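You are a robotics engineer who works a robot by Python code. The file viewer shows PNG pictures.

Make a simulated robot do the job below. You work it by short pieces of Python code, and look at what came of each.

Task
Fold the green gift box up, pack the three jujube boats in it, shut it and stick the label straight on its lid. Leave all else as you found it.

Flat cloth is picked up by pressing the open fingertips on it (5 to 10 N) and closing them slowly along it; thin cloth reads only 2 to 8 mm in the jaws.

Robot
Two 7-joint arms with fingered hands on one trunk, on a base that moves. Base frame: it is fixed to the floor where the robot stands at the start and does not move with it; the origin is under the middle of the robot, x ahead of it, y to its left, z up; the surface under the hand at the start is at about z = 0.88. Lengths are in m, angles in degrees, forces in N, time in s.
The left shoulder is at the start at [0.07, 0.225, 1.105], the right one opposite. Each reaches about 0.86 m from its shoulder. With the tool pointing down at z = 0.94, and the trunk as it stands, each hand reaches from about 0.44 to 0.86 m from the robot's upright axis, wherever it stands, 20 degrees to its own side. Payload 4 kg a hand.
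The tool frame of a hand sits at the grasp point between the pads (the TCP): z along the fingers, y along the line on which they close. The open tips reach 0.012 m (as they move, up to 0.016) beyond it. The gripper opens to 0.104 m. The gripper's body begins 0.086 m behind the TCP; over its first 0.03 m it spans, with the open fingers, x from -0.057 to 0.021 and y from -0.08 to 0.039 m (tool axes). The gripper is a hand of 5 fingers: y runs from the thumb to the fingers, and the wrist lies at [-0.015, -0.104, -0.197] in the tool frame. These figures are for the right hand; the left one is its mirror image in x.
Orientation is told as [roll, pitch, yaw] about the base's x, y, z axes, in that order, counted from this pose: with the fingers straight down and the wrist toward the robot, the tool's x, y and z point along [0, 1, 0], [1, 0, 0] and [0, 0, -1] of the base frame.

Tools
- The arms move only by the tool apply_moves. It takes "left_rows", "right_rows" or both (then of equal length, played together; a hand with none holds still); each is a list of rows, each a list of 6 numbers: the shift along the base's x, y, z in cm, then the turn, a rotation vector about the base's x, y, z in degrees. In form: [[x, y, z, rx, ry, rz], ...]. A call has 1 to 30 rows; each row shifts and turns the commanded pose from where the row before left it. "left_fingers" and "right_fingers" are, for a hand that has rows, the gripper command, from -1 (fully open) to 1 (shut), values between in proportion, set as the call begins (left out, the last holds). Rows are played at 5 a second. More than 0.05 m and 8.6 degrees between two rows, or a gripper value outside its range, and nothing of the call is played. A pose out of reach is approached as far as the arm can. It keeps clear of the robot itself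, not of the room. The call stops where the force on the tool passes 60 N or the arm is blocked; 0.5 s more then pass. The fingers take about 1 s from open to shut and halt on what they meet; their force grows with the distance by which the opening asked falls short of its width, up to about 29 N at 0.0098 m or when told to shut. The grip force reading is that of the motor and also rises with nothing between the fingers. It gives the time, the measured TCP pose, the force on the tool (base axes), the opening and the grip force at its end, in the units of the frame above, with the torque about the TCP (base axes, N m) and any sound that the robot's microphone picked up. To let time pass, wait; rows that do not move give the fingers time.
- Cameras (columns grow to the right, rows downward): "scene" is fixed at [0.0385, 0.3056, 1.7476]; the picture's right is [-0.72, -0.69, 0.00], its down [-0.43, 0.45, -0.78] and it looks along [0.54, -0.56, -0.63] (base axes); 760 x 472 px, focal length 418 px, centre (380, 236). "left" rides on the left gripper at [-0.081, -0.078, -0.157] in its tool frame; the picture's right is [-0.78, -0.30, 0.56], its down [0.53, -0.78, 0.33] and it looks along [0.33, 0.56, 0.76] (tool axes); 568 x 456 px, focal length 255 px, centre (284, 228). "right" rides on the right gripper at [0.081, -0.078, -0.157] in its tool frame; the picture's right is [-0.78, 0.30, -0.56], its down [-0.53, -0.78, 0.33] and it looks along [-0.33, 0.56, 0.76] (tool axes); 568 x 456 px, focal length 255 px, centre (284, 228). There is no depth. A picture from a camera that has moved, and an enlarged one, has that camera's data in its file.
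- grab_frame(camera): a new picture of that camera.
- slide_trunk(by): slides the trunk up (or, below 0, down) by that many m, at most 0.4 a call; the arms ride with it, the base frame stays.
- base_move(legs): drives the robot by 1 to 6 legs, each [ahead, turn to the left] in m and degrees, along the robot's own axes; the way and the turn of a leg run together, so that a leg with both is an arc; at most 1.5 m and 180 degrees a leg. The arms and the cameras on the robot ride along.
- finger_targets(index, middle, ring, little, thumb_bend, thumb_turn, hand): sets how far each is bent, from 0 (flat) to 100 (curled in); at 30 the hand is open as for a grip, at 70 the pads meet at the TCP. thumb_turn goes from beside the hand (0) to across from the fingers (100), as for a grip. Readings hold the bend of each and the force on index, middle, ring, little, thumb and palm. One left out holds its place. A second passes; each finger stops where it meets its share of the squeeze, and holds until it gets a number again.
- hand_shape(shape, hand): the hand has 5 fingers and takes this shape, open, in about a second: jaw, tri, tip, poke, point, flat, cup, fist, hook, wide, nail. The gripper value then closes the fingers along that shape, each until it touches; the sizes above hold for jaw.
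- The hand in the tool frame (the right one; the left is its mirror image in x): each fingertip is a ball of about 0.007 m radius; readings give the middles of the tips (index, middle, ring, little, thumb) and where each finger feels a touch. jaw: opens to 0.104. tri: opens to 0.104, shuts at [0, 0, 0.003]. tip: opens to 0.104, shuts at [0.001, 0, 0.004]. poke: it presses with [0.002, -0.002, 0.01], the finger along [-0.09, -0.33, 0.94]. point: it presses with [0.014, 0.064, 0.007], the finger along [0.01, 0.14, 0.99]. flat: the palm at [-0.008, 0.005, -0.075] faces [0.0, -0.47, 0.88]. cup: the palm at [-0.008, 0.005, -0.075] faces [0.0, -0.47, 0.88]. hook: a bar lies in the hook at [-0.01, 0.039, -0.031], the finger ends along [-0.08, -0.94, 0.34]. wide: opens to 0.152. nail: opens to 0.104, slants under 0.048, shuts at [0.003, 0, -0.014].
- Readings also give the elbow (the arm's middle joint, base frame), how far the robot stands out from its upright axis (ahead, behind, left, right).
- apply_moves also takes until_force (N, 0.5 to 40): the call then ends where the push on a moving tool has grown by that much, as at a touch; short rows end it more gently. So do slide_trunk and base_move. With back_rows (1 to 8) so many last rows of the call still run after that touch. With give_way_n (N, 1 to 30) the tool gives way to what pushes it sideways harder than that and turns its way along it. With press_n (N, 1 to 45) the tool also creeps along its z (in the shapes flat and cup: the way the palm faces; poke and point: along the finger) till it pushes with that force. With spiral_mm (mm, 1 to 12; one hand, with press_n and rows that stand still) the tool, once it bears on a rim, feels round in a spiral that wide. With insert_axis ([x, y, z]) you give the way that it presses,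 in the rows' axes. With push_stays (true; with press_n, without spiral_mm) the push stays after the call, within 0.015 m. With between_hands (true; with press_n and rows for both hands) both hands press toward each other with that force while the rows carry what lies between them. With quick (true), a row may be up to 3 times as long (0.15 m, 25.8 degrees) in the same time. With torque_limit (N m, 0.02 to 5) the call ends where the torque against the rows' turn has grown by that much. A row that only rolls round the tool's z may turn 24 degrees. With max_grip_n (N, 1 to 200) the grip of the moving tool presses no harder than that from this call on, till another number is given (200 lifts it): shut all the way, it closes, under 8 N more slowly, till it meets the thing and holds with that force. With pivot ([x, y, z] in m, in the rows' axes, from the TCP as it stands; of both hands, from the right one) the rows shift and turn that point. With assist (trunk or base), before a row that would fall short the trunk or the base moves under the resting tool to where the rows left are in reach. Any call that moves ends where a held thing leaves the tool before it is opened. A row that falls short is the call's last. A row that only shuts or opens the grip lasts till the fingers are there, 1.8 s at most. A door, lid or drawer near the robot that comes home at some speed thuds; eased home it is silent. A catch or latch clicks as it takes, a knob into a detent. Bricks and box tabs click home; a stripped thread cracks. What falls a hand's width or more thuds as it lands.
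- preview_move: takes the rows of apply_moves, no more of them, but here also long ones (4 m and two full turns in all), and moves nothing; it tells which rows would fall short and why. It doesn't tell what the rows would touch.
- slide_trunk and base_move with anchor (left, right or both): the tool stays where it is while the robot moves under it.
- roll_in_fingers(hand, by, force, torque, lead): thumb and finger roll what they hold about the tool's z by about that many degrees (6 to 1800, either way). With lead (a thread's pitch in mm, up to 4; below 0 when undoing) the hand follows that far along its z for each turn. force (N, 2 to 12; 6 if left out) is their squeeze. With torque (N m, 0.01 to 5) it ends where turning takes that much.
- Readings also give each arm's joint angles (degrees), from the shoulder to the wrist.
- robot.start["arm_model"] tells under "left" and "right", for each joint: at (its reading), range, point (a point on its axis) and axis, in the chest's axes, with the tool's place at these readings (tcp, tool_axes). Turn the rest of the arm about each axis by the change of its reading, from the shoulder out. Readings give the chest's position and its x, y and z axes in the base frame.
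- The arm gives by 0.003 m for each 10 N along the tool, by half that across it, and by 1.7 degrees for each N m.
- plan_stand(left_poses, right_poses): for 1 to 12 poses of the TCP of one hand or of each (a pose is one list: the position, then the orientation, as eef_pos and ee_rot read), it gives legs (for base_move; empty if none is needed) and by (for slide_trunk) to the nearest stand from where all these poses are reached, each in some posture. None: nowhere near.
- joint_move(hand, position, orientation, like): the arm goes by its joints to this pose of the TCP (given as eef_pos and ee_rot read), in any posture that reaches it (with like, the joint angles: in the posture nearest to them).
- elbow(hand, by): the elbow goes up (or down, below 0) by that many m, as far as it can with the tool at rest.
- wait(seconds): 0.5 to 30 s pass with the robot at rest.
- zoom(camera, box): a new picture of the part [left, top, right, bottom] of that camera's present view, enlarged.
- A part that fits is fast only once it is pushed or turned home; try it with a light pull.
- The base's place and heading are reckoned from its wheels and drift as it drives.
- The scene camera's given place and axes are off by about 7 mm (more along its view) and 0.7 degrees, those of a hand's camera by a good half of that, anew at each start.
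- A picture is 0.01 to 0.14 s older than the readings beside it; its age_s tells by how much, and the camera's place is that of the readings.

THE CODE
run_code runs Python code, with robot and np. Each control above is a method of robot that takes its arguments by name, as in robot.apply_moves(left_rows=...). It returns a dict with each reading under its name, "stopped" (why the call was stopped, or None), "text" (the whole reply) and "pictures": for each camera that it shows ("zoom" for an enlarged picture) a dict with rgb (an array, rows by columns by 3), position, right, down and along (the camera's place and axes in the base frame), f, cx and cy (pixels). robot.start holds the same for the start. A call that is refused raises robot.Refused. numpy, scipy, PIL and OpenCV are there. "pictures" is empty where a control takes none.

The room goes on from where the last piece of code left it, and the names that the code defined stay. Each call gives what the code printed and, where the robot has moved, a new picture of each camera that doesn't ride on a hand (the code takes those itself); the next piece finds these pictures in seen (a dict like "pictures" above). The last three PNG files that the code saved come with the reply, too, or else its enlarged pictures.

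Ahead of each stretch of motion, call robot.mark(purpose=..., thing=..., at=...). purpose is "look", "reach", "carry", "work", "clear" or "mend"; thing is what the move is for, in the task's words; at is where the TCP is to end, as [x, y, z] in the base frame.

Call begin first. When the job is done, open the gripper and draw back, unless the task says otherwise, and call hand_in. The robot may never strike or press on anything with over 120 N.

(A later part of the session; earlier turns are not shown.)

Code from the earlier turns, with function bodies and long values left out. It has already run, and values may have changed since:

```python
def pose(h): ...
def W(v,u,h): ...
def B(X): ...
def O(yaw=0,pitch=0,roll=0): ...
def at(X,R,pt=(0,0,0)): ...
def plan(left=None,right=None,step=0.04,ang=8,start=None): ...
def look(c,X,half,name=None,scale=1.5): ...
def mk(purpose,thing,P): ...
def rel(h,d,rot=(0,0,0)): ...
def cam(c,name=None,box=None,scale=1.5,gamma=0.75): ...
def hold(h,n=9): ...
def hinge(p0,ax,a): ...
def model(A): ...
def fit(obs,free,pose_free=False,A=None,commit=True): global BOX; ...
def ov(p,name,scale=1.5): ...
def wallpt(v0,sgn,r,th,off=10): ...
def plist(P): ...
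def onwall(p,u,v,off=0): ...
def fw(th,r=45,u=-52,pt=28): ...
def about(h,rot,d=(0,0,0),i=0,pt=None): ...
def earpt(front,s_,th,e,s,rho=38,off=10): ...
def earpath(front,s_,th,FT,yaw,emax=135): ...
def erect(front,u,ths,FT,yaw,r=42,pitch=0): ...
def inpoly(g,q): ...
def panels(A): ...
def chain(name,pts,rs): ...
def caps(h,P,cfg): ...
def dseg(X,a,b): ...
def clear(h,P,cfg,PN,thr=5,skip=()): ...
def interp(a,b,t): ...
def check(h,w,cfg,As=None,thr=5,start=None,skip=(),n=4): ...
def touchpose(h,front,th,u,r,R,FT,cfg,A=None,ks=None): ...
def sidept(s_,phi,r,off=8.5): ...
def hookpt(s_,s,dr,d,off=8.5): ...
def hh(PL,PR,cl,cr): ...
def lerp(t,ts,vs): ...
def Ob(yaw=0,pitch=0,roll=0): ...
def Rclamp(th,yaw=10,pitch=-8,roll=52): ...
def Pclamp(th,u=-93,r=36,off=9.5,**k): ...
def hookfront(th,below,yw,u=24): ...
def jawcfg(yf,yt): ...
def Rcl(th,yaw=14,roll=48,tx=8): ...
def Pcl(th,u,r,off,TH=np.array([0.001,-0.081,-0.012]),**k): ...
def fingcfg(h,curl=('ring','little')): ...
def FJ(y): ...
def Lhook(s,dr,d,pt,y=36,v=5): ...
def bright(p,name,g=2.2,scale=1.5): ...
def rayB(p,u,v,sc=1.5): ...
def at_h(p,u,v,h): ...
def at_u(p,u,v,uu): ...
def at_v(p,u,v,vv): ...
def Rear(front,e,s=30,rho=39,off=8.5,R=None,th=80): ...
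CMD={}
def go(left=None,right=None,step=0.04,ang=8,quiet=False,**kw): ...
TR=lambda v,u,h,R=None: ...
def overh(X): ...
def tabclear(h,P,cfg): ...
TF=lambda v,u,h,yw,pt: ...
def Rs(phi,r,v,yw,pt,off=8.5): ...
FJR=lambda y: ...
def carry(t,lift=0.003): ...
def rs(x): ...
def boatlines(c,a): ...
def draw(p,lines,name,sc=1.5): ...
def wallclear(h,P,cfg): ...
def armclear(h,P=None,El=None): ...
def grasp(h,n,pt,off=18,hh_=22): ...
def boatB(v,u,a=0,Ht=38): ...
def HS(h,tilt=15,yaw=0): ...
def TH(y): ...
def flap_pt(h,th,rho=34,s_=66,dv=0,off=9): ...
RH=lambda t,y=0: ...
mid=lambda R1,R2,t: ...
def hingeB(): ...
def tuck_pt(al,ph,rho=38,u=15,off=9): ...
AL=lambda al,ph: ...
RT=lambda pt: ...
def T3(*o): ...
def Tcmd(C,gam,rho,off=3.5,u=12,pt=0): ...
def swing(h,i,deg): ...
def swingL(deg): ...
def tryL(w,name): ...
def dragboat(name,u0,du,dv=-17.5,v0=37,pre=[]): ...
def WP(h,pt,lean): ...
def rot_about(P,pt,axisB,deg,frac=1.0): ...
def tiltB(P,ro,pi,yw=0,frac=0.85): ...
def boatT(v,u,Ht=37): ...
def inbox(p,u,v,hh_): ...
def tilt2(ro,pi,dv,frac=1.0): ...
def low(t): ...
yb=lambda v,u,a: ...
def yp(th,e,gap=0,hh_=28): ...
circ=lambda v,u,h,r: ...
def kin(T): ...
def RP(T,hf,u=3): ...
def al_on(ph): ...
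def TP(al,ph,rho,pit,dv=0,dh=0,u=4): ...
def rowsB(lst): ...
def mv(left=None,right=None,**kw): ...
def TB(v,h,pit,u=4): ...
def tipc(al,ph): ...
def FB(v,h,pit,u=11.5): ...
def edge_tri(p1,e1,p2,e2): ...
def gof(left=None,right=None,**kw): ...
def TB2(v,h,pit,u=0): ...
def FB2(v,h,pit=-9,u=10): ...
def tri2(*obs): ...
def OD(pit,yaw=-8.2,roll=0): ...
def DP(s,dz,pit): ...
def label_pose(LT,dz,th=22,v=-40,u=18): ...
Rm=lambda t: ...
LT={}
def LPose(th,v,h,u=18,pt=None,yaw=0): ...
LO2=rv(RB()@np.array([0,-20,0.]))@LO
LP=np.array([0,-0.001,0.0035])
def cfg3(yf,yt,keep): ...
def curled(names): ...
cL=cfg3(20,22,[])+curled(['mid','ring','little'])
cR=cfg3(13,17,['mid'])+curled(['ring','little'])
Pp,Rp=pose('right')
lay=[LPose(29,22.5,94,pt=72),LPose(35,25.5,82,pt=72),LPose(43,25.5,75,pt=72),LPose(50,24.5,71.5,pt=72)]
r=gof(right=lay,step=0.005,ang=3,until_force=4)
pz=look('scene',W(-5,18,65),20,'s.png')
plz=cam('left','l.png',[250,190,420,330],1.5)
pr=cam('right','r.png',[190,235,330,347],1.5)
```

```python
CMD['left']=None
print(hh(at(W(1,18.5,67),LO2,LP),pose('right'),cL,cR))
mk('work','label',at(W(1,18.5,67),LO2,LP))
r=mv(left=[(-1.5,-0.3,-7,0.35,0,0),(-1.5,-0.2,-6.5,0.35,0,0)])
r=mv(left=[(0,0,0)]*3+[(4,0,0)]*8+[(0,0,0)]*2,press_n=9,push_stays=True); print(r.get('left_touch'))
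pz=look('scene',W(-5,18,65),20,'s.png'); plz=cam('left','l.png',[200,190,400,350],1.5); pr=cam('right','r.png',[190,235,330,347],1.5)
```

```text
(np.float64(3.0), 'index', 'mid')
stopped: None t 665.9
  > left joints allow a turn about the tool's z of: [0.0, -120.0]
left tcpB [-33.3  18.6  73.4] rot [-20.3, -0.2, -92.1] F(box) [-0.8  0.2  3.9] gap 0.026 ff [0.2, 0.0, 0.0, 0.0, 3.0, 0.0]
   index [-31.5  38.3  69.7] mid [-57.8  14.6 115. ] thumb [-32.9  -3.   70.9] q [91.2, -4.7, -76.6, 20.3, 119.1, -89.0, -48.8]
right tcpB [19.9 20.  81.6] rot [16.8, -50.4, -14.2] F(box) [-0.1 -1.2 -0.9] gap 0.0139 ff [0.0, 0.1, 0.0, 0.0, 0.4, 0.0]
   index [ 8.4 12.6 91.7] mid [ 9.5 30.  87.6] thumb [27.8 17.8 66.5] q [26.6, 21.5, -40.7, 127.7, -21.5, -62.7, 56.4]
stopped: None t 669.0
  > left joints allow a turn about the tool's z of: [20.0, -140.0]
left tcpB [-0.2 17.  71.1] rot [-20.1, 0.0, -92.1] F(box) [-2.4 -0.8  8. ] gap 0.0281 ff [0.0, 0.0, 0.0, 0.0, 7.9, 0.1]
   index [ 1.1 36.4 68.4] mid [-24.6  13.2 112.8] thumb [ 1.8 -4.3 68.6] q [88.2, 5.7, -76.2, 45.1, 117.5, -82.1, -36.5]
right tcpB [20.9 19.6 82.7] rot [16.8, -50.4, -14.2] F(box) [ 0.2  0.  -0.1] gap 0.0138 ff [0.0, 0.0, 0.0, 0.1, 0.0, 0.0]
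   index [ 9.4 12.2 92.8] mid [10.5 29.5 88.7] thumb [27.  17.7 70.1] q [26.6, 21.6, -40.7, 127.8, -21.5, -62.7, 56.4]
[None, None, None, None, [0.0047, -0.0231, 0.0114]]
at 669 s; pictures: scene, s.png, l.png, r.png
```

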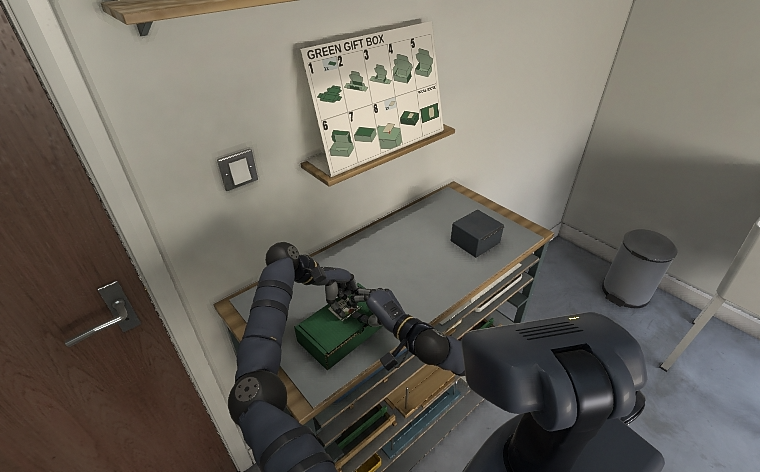

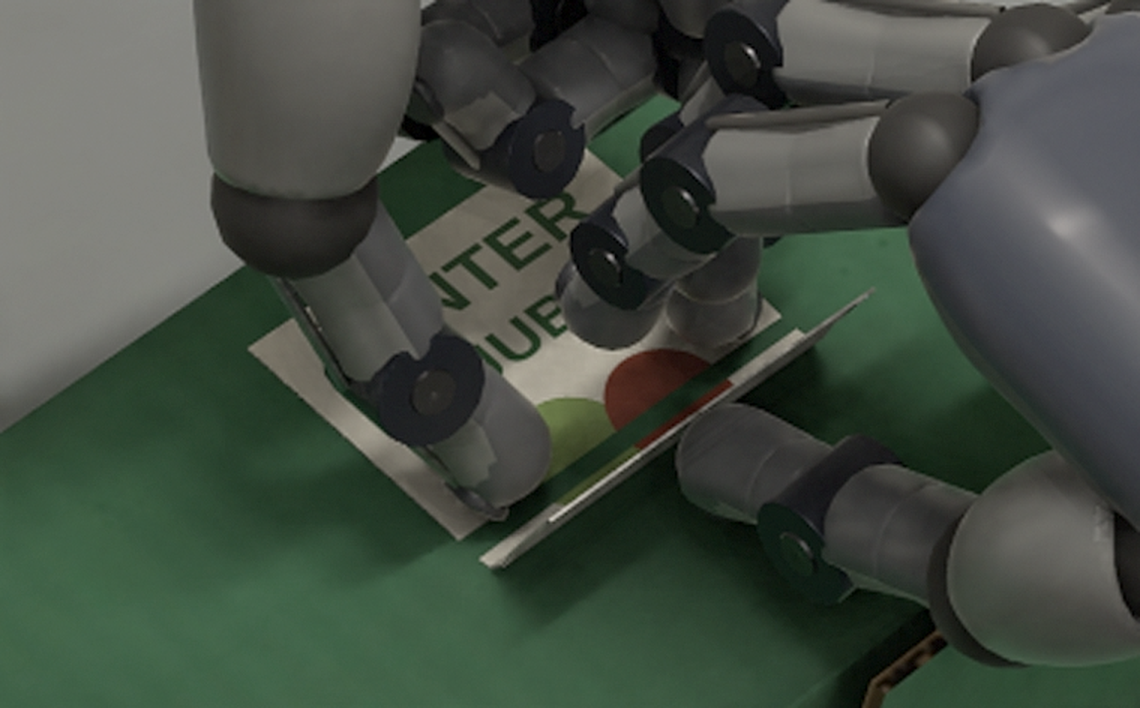

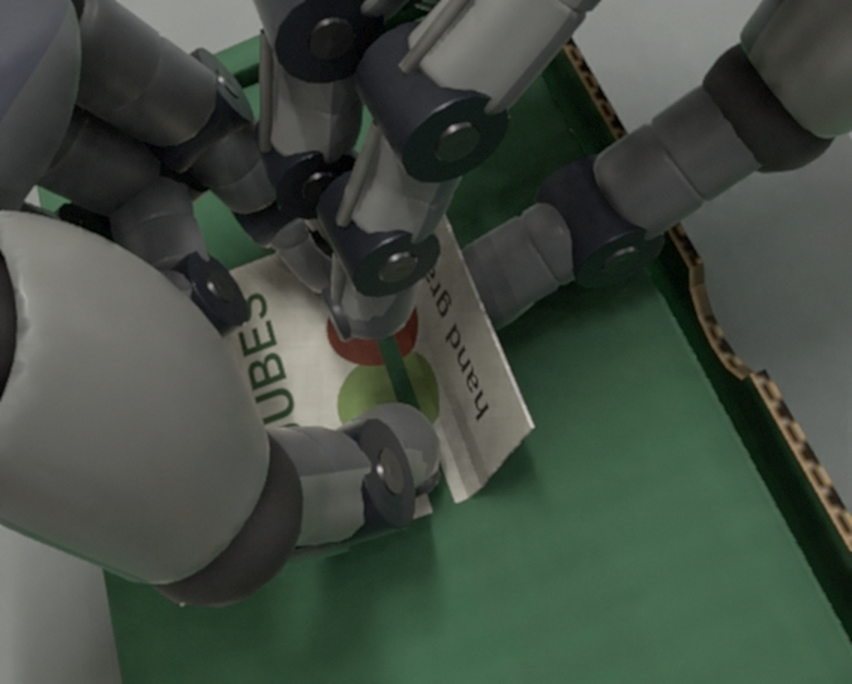

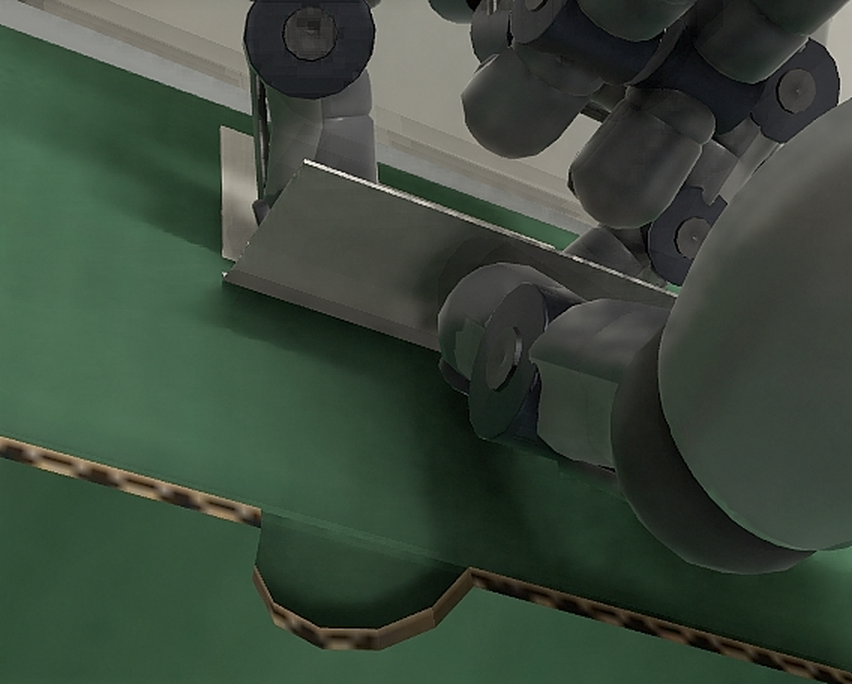

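```python
mk('clear','label',rel('right',(28,0,4)))
r=mv(right=[(3,0,0.3)]*4+[(4,0,0.7)]*4,until_force=3); print(r.get('right_touch'),r.get('left_touch'))
pz=look('scene',W(5,18,65),20,'s.png'); plz=cam('left','l.png',[230,190,430,350],1.5); pr=cam('right','r.png',[170,220,330,348],1.5)
```

```text
stopped: None t 671.6
  > right joints allow a turn about the tool's z of: [50.0, -330.0]
left tcpB [ 0.2 17.4 71.2] rot [-20.1, 0.0, -92.1] F(box) [-1.4  0.1  9.4] gap 0.0262 ff [1.0, 0.1, 0.1, 0.0, 7.7, 0.0]
   index [ 1.5 37.5 68.3] mid [-24.2  13.6 112.5] thumb [ 0.5 -3.7 68. ] q [88.2, 5.7, -76.2, 45.2, 117.4, -82.1, -36.5]
right tcpB [49.4 20.5 86.4] rot [16.8, -50.4, -14.2] F(box) [-1.   1.1  0.3] gap 0.0138 ff [0.1, 0.0, 0.0, 0.0, 0.0, 0.0]
   index [37.9 13.1 96.5] mid [39.  30.5 92.4] thumb [55.5 18.6 73.8] q [24.4, 22.9, -41.4, 133.1, -22.6, -65.8, 56.2]
None [[0.0058, 0.0214, 0.0118], None, None, None, [0.0055, -0.0231, 0.0109]]
at 672 s; pictures: scene, s.png, l.png, r.png
```

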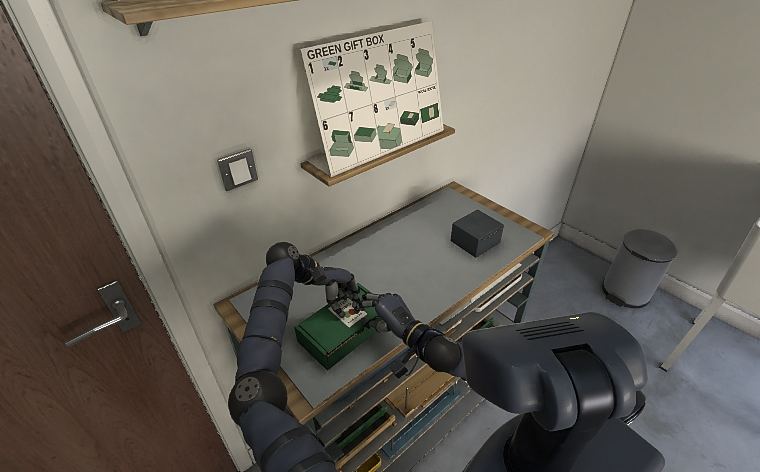

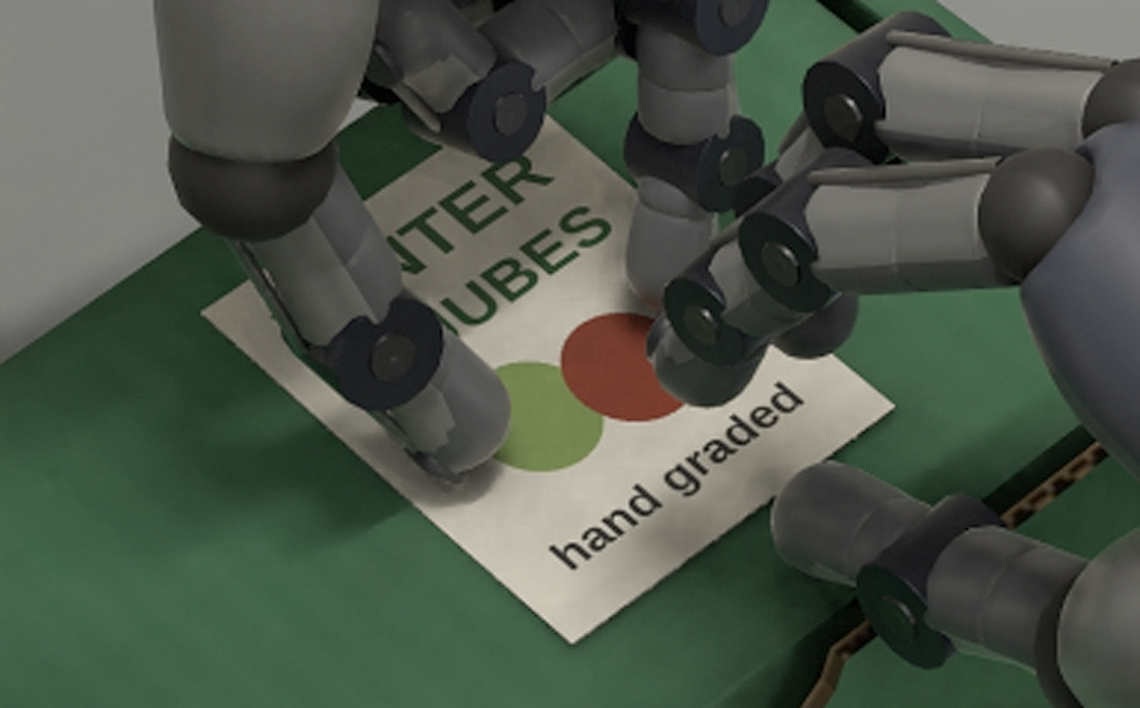

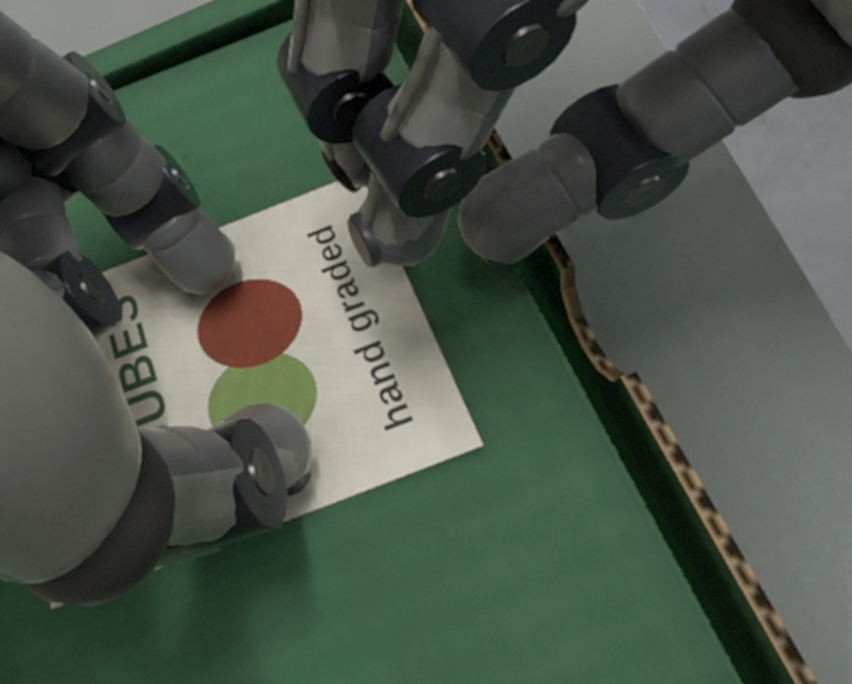

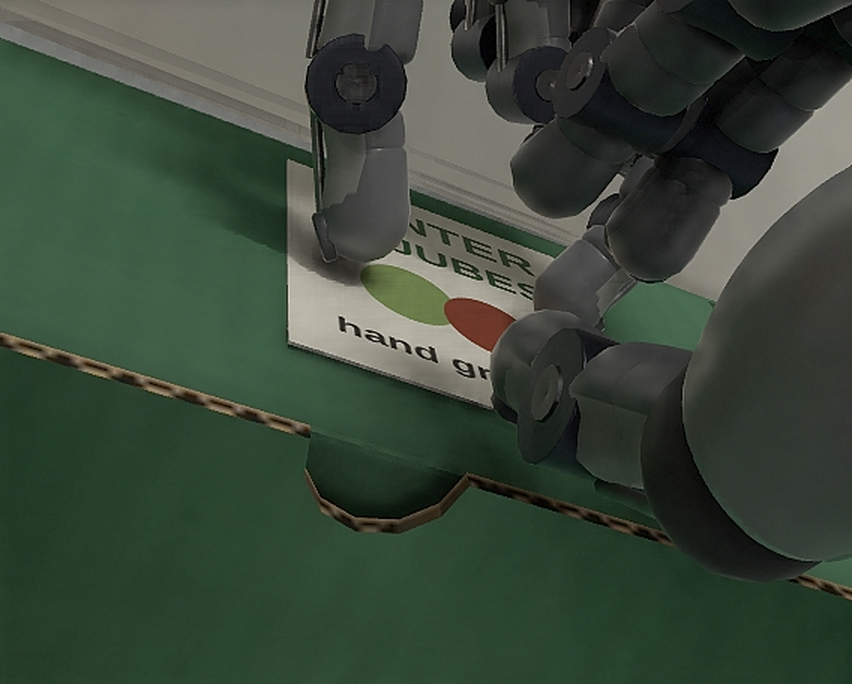

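```python
CMD['right']=None
Ra=rel('right',(14,22,22)); Rb=rel('right',(16,85,55))
print(robot.preview_move(**plan(None,[Ra,Rb],0.04,8))['text'][:150])
mk('clear','label',Rb)
r=gof(right=[Ra,Rb],step=0.025)
mk('work','label',at(W(32,18,66),LO2,LP))
r=mv(left=[(4,0.2,0,-0.25,0,0)]*2+[(4,0,0)]*6+[(0,0,0)],press_n=9,push_stays=True); print(r.get('left_touch'))
pz=look('scene',W(5,18,65),24,'s.png'); plz=cam('left','l.png',[200,170,420,346],1.5)
```

```text
every row is in reach
right fingertips at the last pose, as now bent (base frame): [[0.523, -0.225, 1.042], [0.521, -0.243, 1.039], [0.463, -0.261, 1.
stopped: None t 673.7
  > right joints allow a turn about the tool's z of: [80.0, -60.0]
right tcpB [ 65.1 107.2 140. ] rot [16.9, -50.3, -14.2] F(box) [-0.1 -0.5 -0.2] gap 0.0138 ff [0.1, 0.1, 0.0, 0.0, 0.0, 0.0]
   index [ 53.6  99.8 150.1] mid [ 54.6 117.2 146. ] thumb [ 71.2 105.3 127.4] q [26.9, 37.7, -26.7, 140.3, -1.3, -66.2, 54.9]
stopped: None t 675.8
  > left joints allow a turn about the tool's z of: [30.0, -150.0]
left tcpB [31.7 18.5 70.8] rot [-20.3, 0.3, -91.8] F(box) [-1.1 -0.9  5.6] gap 0.0271 ff [0.1, 0.0, 0.0, 0.0, 5.9, 0.1]
   index [32.9 38.7 67.8] mid [  7.2  14.8 112. ] thumb [32.1 -2.6 67.7] q [86.9, 10.5, -76.2, 58.5, 115.9, -78.4, -28.7]
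right tcpB [ 64.6 107.2 139.5] rot [16.8, -50.2, -14.2] F(box) [-0.1  1.1  0.7] gap 0.0138 ff [0.0, 0.0, 0.0, 0.0, 0.0, 0.0]
   index [ 53.1  99.8 149.6] mid [ 54.1 117.2 145.5] thumb [ 70.7 105.3 126.9] q [26.9, 37.7, -26.7, 140.4, -1.3, -66.2, 54.9]
[None, None, None, None, [0.0063, -0.0229, 0.0114]]
at 676 s; pictures: scene, s.png, l.png
```

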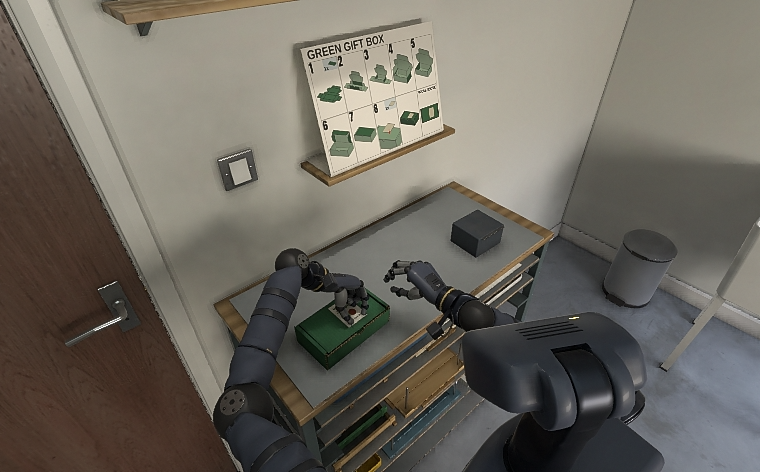

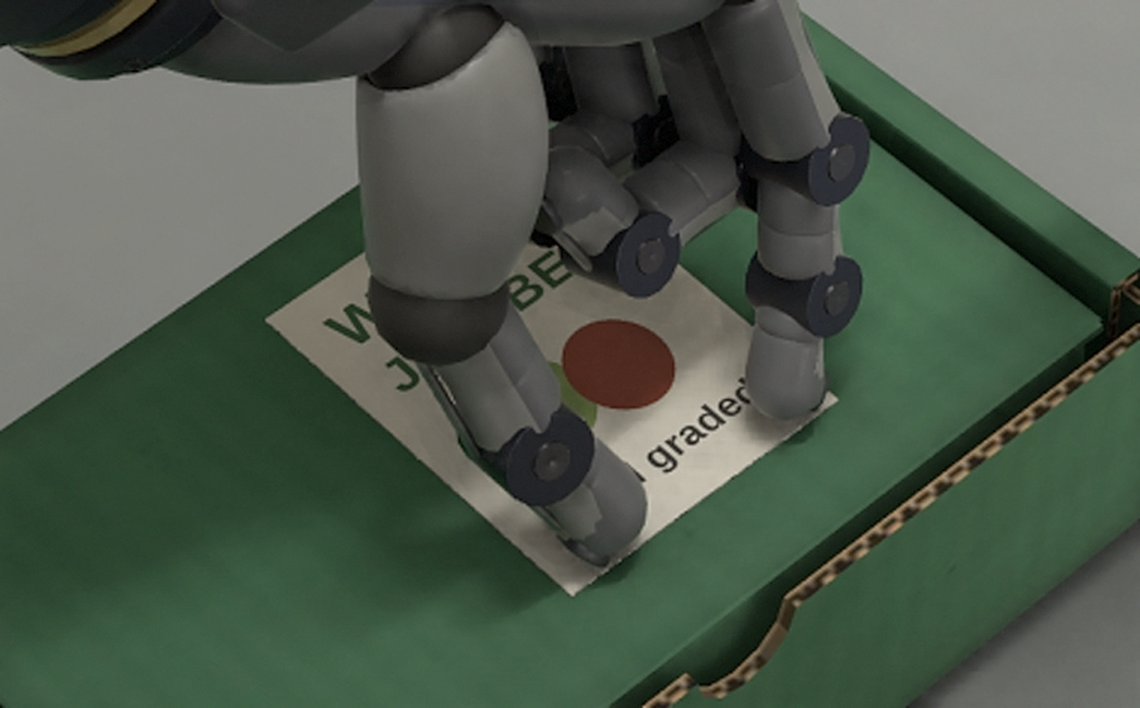

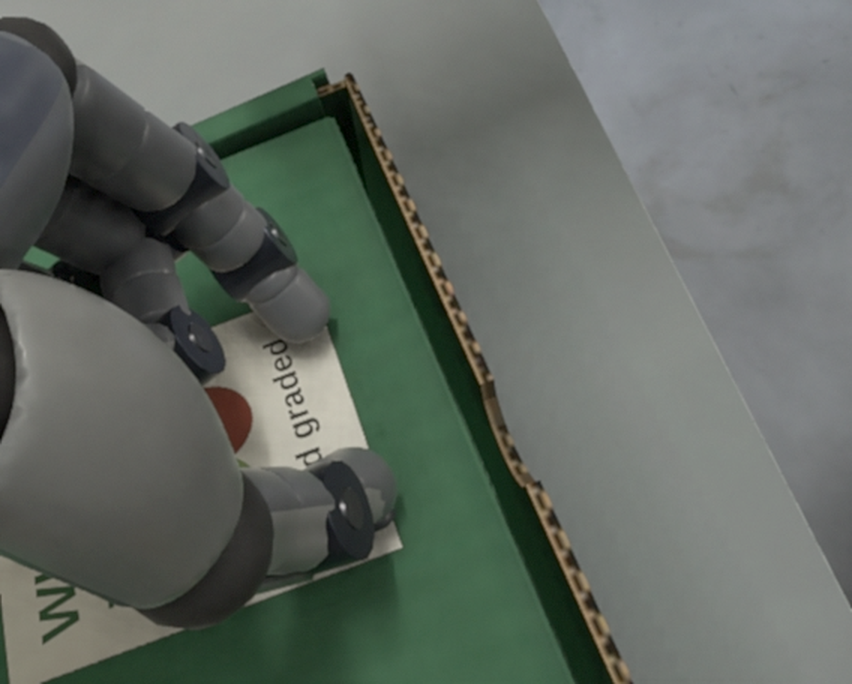

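```python
mk('work','label',at(W(-36,30,68),LO2,LP))
r=mv(left=[(-1,5.5,0,-0.8,0,0)]*2+[(-1,0,0)]+[(-5,0,0)]*13+[(0,0,0)],press_n=9,left_fingers=0.88); print(r.get('left_touch'))
pz=look('scene',W(5,18,65),24,'s.png')
```

```text
stopped: stopped in row 4 (left hand): the held thing left the tool; the commanded pose is now the measured one t 677.0
  > left joints allow a turn about the tool's z of: [30.0, -140.0]
  > stopped in row 4 (left hand): the held thing left the tool; the commanded pose is now the measured one
left tcpB [32.4 29.  67.6] rot [-20.1, 2.0, -91.9] F(box) [-0.1 -0.4  1.4] gap 0.0113 ff [0.1, 0.0, 0.0, 0.0, 0.1, 0.0]
   index [35.3 33.4 66.4] mid [  5.6  27.6 116.8] thumb [34.3 24.3 68. ] q [87.4, 8.0, -76.8, 55.8, 115.1, -79.1, -28.5]
right tcpB [ 64.6 107.4 139.5] rot [16.9, -50.2, -14.4] F(box) [ 0.3  0.4 -0.2] gap 0.0138 ff [0.0, 0.1, 0.0, 0.0, 0.0, 0.1]
   index [ 53.  100.1 149.6] mid [ 54.2 117.4 145.5] thumb [ 70.7 105.5 126.9] q [26.9, 37.7, -26.7, 140.4, -1.3, -66.2, 54.9]
None
at 677 s; pictures: scene, s.png
```

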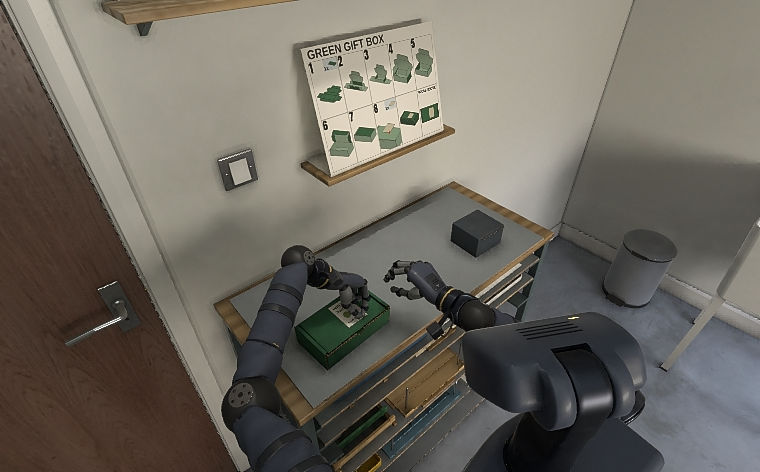

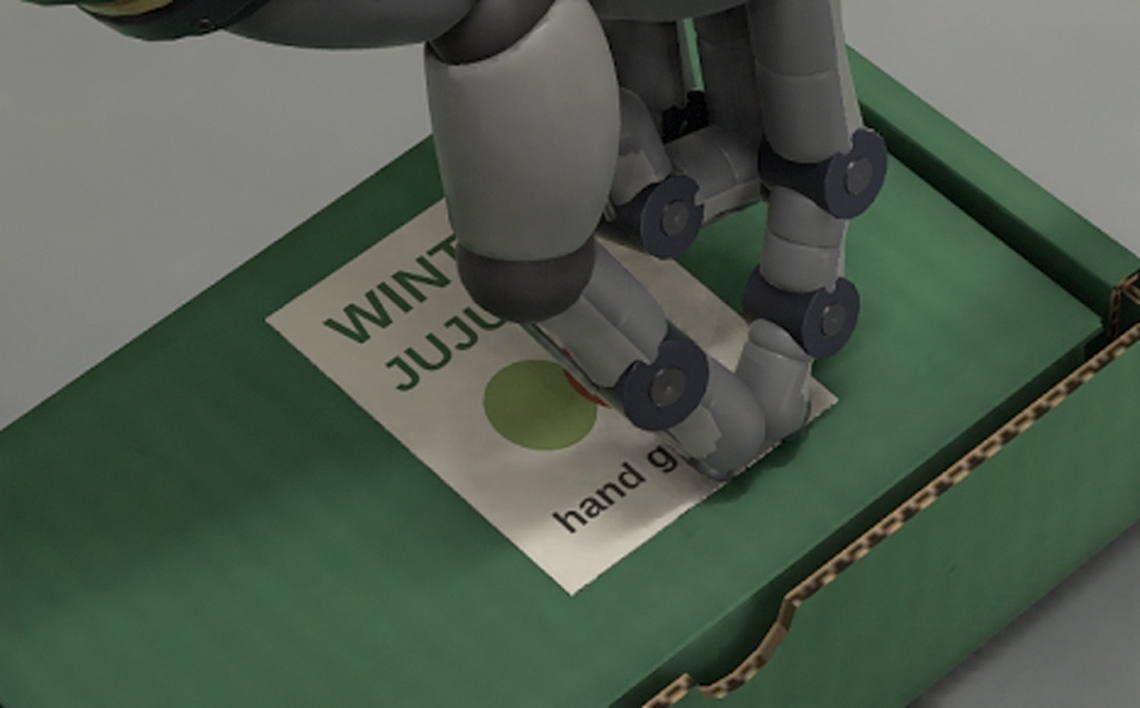

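```python
r=mv(left=[(-1.5,0,0)]*2+[(-5,0,0)]*13+[(-3,0,0),(0,0,0)],press_n=9); print(r.get('left_touch'))
pz=look('scene',W(5,18,65),24,'s.png')
```

```text
stopped: None t 680.5
  > left hand out of reach, approached as far as the arm can: row 15 (row 15: the arm is stretched; short by 0.0 m and 0.0 degrees)
  > left joints allow a turn about the tool's z of: [0.0, 0.0]
left tcpB [-27.4  28.8  67.9] rot [-20.2, 1.5, -92.1] F(box) [ 7.3  1.1 16.8] gap 0.0075 ff [16.5, 0.1, 0.0, 0.1, 11.5, 0.0]
   index [-24.9  32.9  65.9] mid [-55.4  28.1 120. ] thumb [-22.4  21.6  68. ] q [91.6, -10.2, -74.2, 11.9, 115.1, -90.9, -51.2]
right tcpB [ 67.9 105.8 142.6] rot [17.0, -50.5, -14.3] F(box) [ 0.5 -0.5  0.3] gap 0.0138 ff [0.1, 0.0, 0.0, 0.0, 0.1, 0.0]
   index [ 56.4  98.4 152.7] mid [ 57.4 115.8 148.6] thumb [ 73.9 103.9 130. ] q [26.9, 37.7, -26.7, 140.4, -1.4, -66.2, 54.9]
[[0.001, 0.0022, 0.0079], None, None, None, [-0.0016, -0.0046, 0.0059]]
at 680 s; pictures: scene, s.png
```

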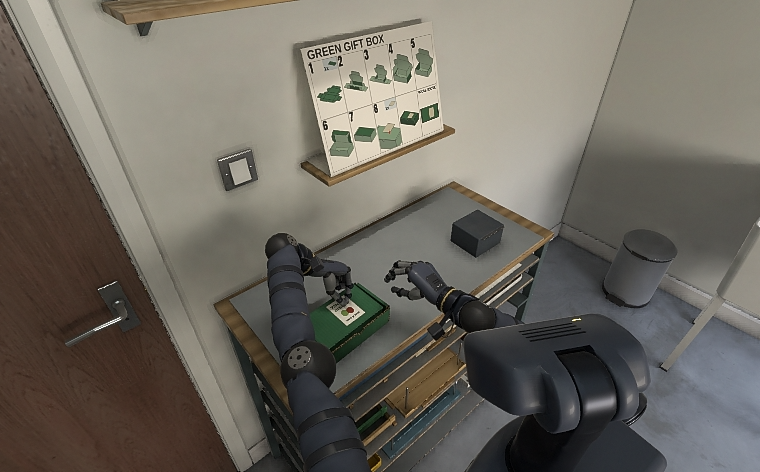

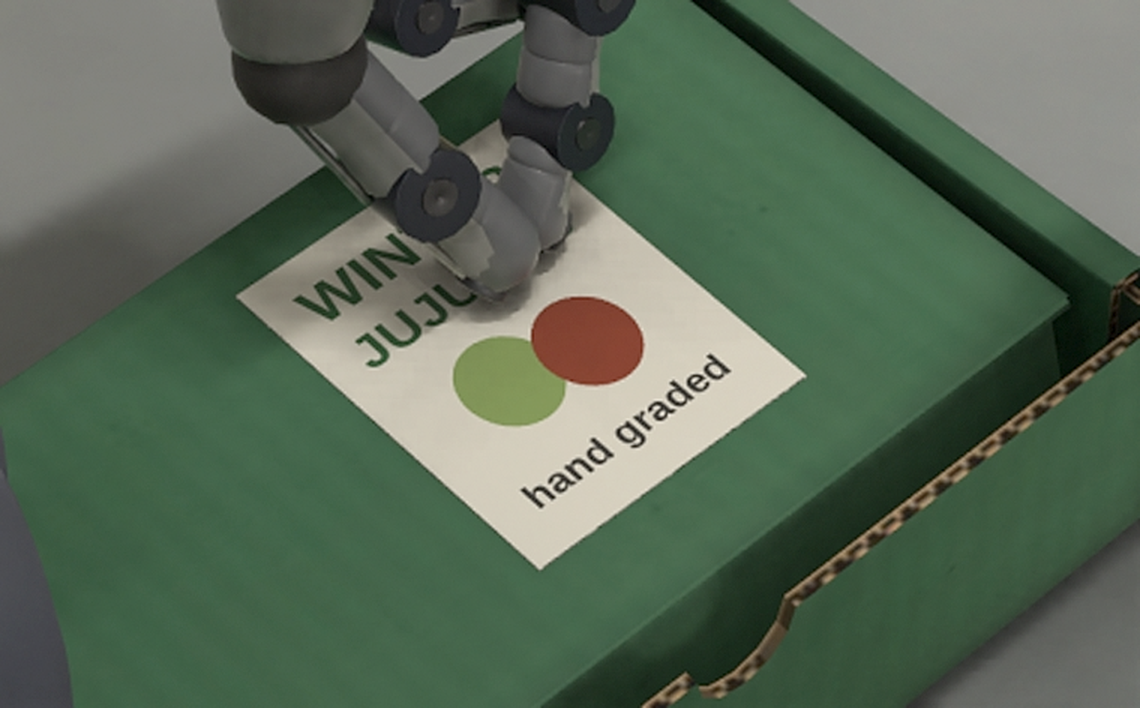

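```python
print(at_h(pz,236,295,59.5),at_h(pz,540,569,57.3),at_h(pz,806,376,57.3))
mk('mend','green gift box lid',rel('left',(12,0,0)))
r=mv(left=[(3.5,0,0.3)]*4); print(r.get('left_touch'))
pz=look('scene',W(5,18,65),24,'s.png')
```

```text
[-51.4 -11.2  59.5] [ 29.3 -12.7  57.3] [30.  46.9 57.3]
stopped: None t 681.8
  > left joints allow a turn about the tool's z of: [0.0, -120.0]
left tcpB [-20.7  25.4  68.5] rot [-19.6, 1.5, -91.7] F(box) [-5.2 -0.4 17.1] gap 0.0082 ff [10.8, 0.0, 0.1, 0.0, 16.1, 0.0]
   index [-18.3  31.4  67. ] mid [-48.1  25.  120.9] thumb [-18.5  21.   67.8] q [90.4, -2.3, -77.7, 29.0, 117.9, -85.8, -43.4]
right tcpB [ 65.8 105.6 142.2] rot [16.7, -50.4, -14.2] F(box) [-0.5 -0.1 -0.3] gap 0.0138 ff [0.0, 0.0, 0.0, 0.1, 0.1, 0.1]
   index [ 54.2  98.2 152.3] mid [ 55.3 115.5 148.2] thumb [ 71.9 103.7 129.6] q [26.6, 37.6, -26.7, 140.3, -1.6, -66.0, 54.9]
[[0.0018, 0.0038, 0.0057], None, None, None, [0.0033, -0.0035, 0.0066]]
at 682 s; pictures: scene, s.png
```

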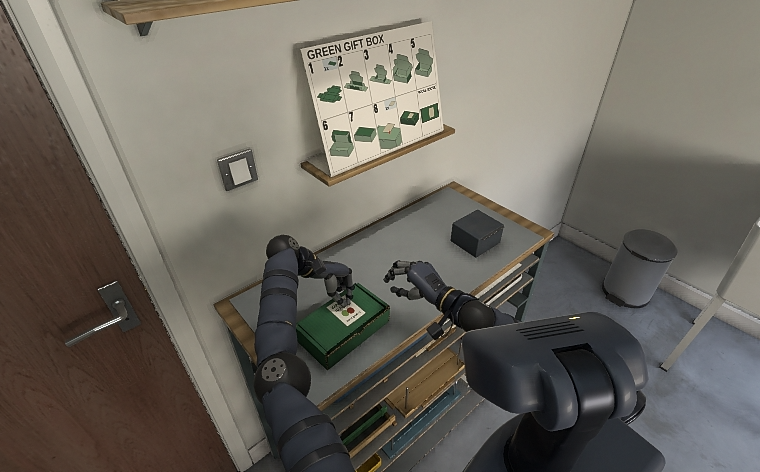

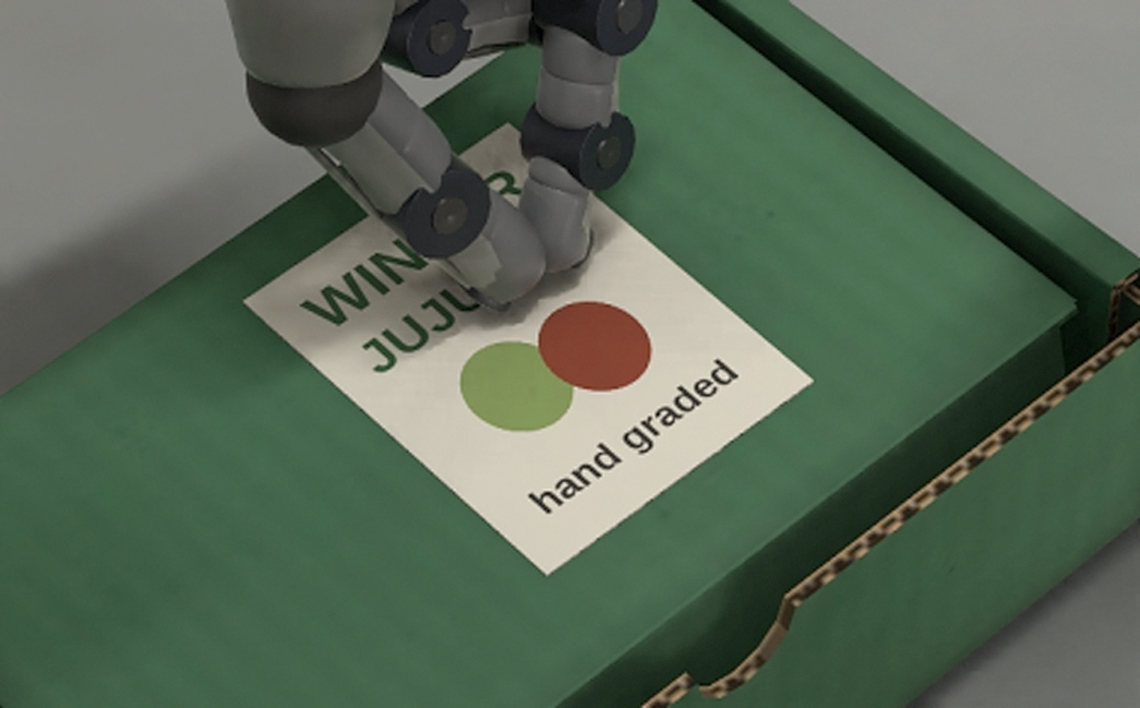

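```python
mk('mend','green gift box lid',rel('left',(9,0,0)))
r=mv(left=[(3,0,0)]*3); print(r.get('left_touch'))
pz=look('scene',W(5,18,65),24,'s.png')
```

```text
stopped: None t 683.0
  > left joints allow a turn about the tool's z of: [10.0, -120.0]
left tcpB [-14.2  27.2  70. ] rot [-19.6, 1.5, -91.7] F(box) [-6.6 -1.8 19.9] gap 0.0079 ff [4.1, 0.0, 0.0, 0.1, 19.3, 0.0]
   index [-11.4  33.6  68.2] mid [-40.6  25.6 119.2] thumb [-14.5  21.3  69. ] q [89.8, 0.2, -77.6, 35.1, 117.4, -84.2, -40.2]
right tcpB [ 65.9 105.5 142.2] rot [16.7, -50.4, -14.2] F(box) [-1.   0.4  1.5] gap 0.0138 ff [0.0, 0.0, 0.0, 0.1, 0.1, 0.0]
   index [ 54.3  98.1 152.3] mid [ 55.4 115.4 148.2] thumb [ 72.  103.6 129.6] q [26.6, 37.6, -26.7, 140.3, -1.5, -66.0, 54.9]
[[0.0022, 0.0049, 0.0066], None, None, None, [0.0056, -0.0071, 0.0082]]
at 683 s; pictures: scene, s.png
```

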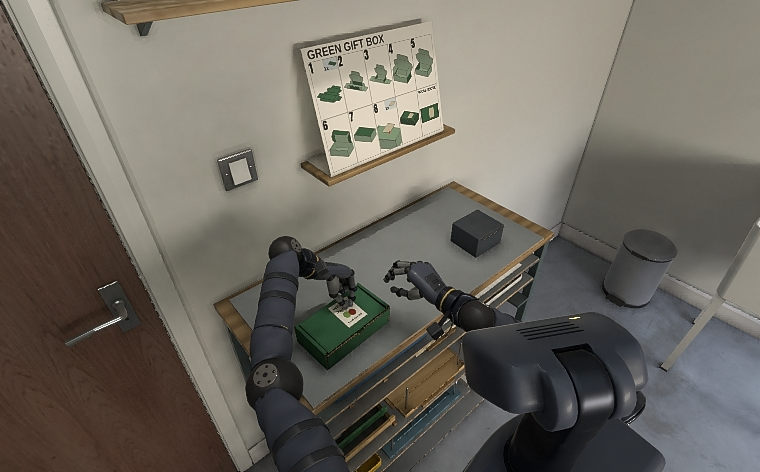

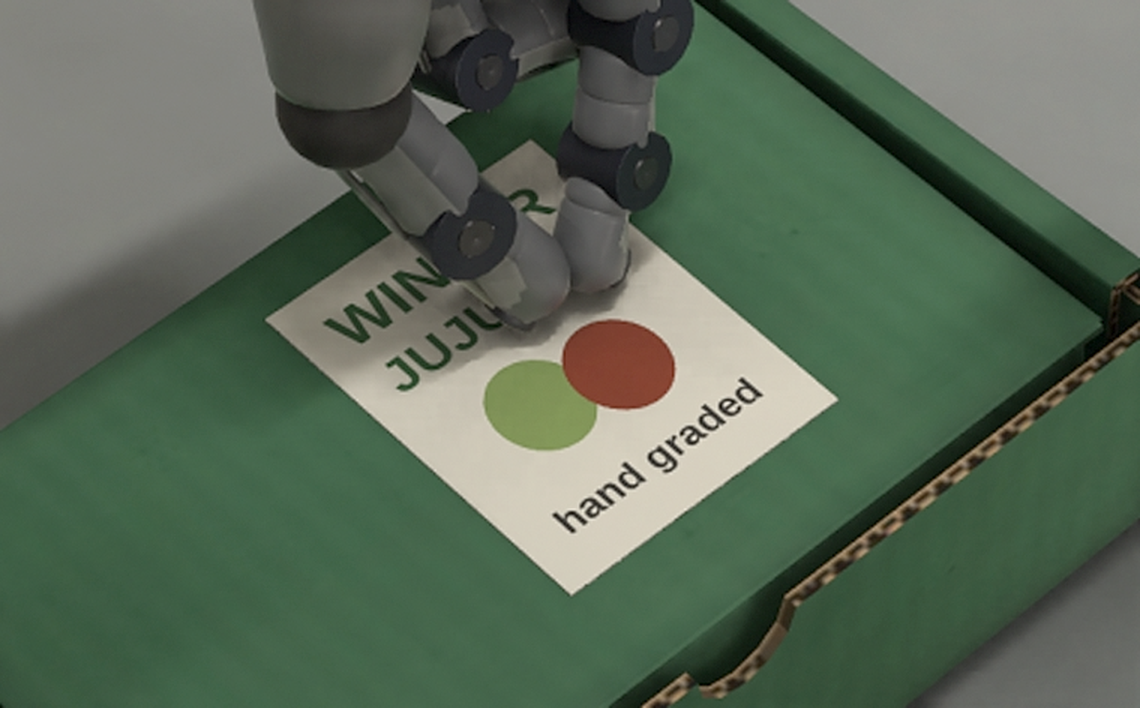

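```python
CMD['left']=None; CMD['right']=None
Lf=(np.array([0.52,0.09,1.07]),O(125,-10)); Rf=(np.array([0.51,-0.40,1.09]),OD(-35,-4))
L1=rel('left',(2,-2,32)); L2=(L1[0]+[-0.02,0.06,0.055],mid(L1[1],Lf[1],0.35)); R2=interp(pose('right'),Rf,0.4); R2=(R2[0]+[0.01,0,0.01],R2[1])
t=robot.preview_move(**plan([L1,L2,Lf],[pose('right'),R2,Rf],0.05,8))['text']; print(t[:300])
if t.startswith('every'):
    mk('clear','green gift box',Lf)
    r=mv(left=[(-1,0,7),(0,0,9),(2,-1,13),(1,-1,13)])
    if r['stopped']: print('stopped')
    else:
        r=go(left=[L2,Lf],right=[R2,Rf],step=0.035,ang=7,left_fingers=-1,right_fingers=-1)
p=look('scene',W(0,0,40),48,'s.png'); pl=cam('left','l.png'); pr=cam('right','r.png')
```

```text
every row is in reach
left fingertips at the last pose, as now bent (base frame): [[0.518, 0.083, 1.058], [0.516, 0.104, 1.114], [0.529, 0.116, 1.12], [0.538, 0.125, 1.126], [0.513, 0.095, 1.058]]
right fingertips at the last pose, as now bent (base frame): [[0.524, -0.393, 1.094], [0.522, -0.411, 1
stopped: stopped in row 4 (left hand): the held thing left the tool; the commanded pose is now the measured one t 684.1
  > left joints allow a turn about the tool's z of: [10.0, -120.0]
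  > stopped in row 4 (left hand): the held thing left the tool; the commanded pose is now the measured one
left tcpB [-10.   27.9  71.4] rot [-20.2, 1.8, -91.9] F(box) [0.4 0.  0.6] gap 0.006 ff [0.1, 0.0, 0.0, 0.0, 0.0, 0.0]
   index [-8.1 38.  67.4] mid [-35.5  25.  113.8] thumb [-8.8 16.6 69.1] q [89.9, 0.1, -76.6, 35.3, 116.7, -85.2, -39.4]
right tcpB [ 63.8 108.  140. ] rot [16.9, -50.4, -14.2] F(box) [ 0.2 -0.6  0.4] gap 0.0138 ff [0.1, 0.0, 0.1, 0.1, 0.0, 0.1]
   index [ 52.3 100.6 150.1] mid [ 53.3 118.  146. ] thumb [ 69.9 106.1 127.4] q [26.7, 37.6, -26.7, 140.3, -1.5, -66.1, 54.9]
stopped
at 684 s; pictures: scene, s.png, l.png, r.png
```

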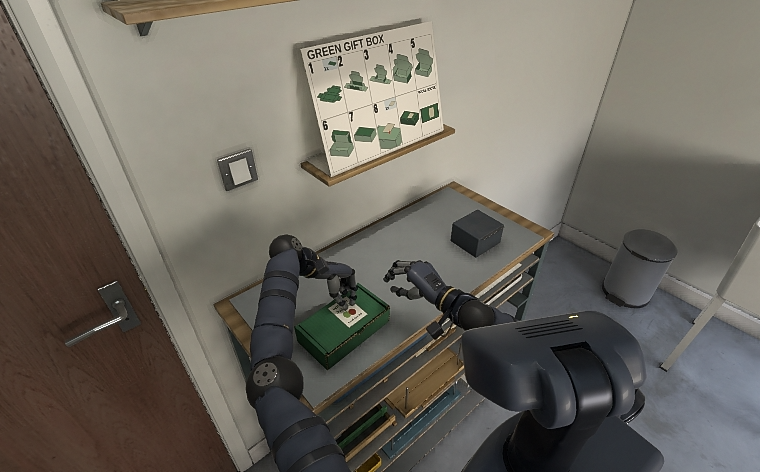

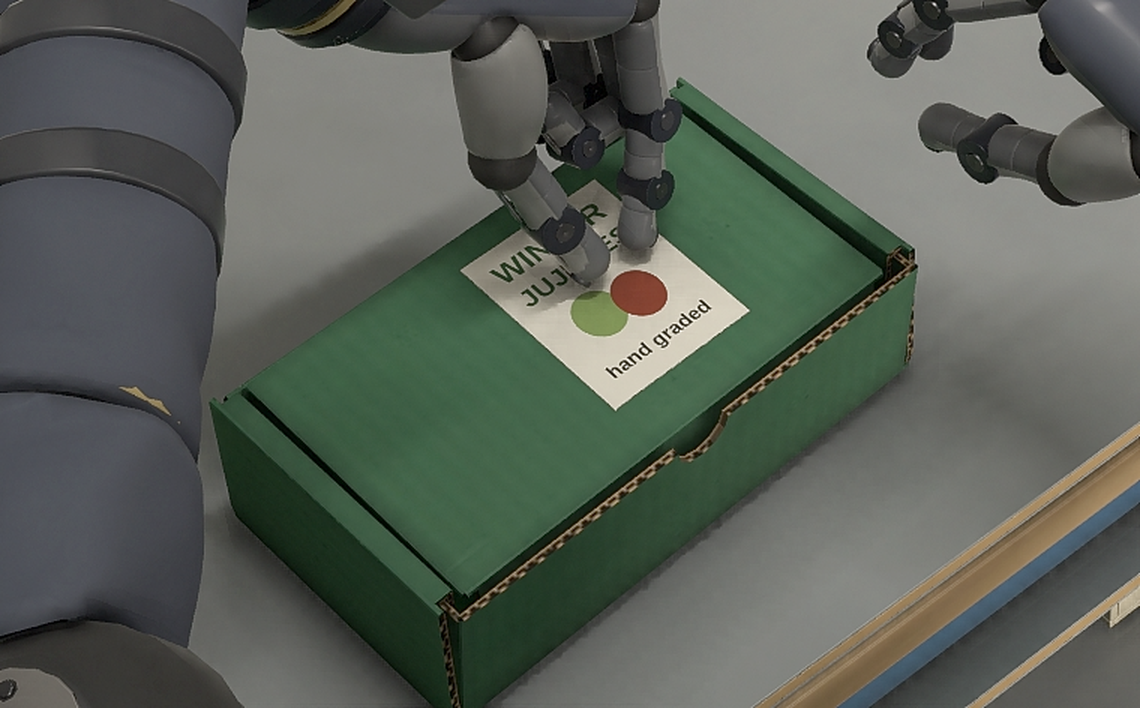

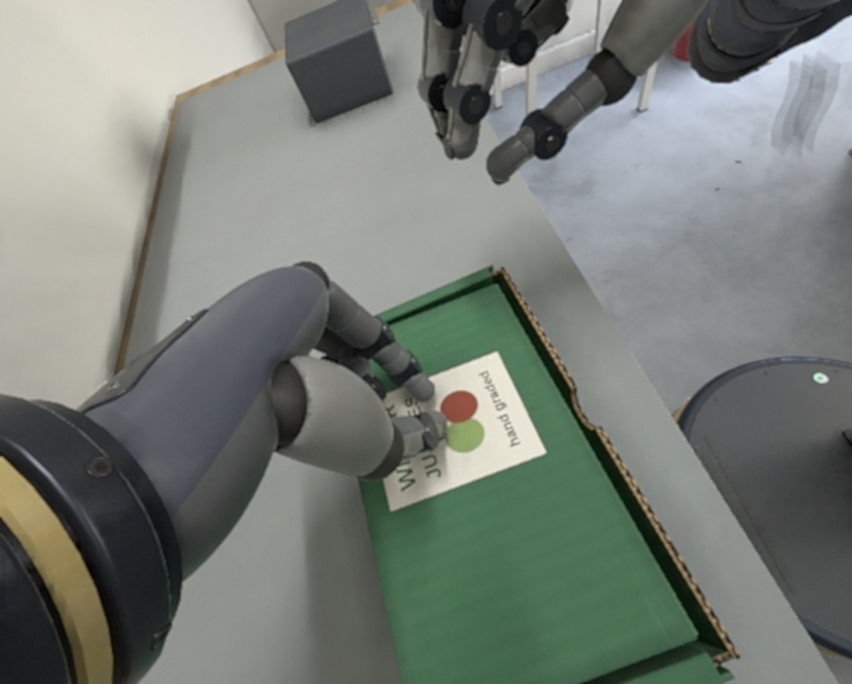

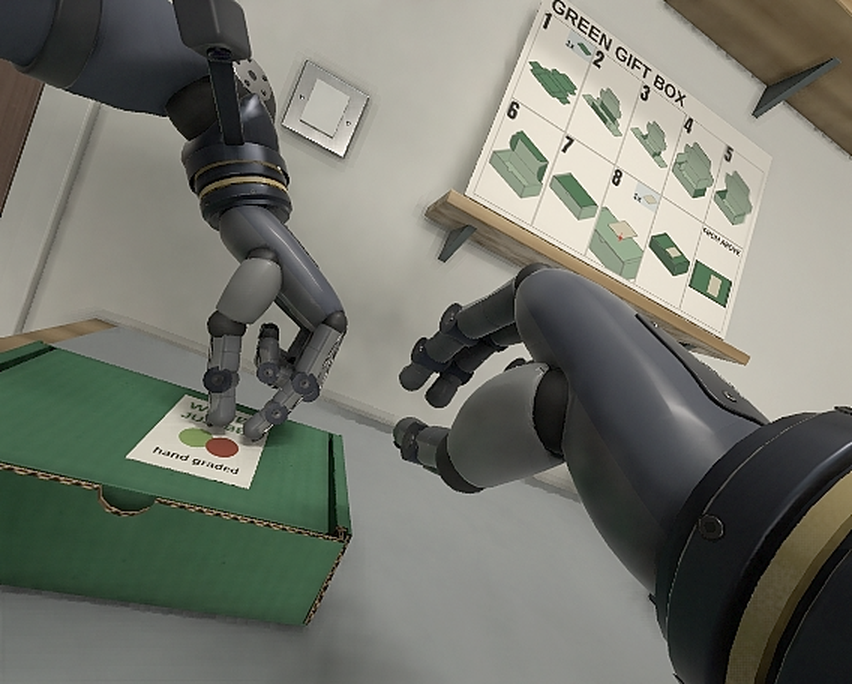

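```python
CMD['left']=None; CMD['right']=None
L1=rel('left',(3,-3,24))
mk('clear','green gift box',Lf)
r=gof(left=[L1],step=0.025,quiet=True)
if not r['stopped']:
    r=go(left=[L2,Lf],right=[R2,Rf],step=0.035,ang=7,left_fingers=-1,right_fingers=-1)
p=look('scene',W(0,0,40),48,'s.png'); pl=cam('left','l.png'); pr=cam('right','r.png')
```

```text
stopped: None t 687.8
  > left joints allow a turn about the tool's z of: [180.0, -180.0]
  > right joints allow a turn about the tool's z of: [60.0, -210.0]
left tcpB [  64.8 -213.   178.7] rot [0.3, -9.7, -56.8] F(box) [ 0.2  0.2 -0.4] gap 0.0983 ff [0.0, 0.1, 0.0, 0.0, 0.0, 0.0]
   index [  32.5 -165.8  186.4] mid [  64.2 -226.5  225.3] thumb [  98.8 -261.6  167.3] q [99.1, 63.1, -74.0, 117.3, 96.4, -63.4, 11.3]
right tcpB [ 64.4 273.1 200.4] rot [0.1, -35.3, -4.3] F(box) [ 0.5  0.6 -0.3] gap 0.0975 ff [0.0, 0.0, 0.0, 0.1, 0.0, 0.0]
   index [ 15.3 266.6 231.3] mid [ 14.5 284.7 231.6] thumb [111.8 271.5 164.5] q [40.3, 63.6, -11.7, 125.3, 47.3, -67.2, 35.4]
at 692 s; pictures: scene, s.png, l.png, r.png
```

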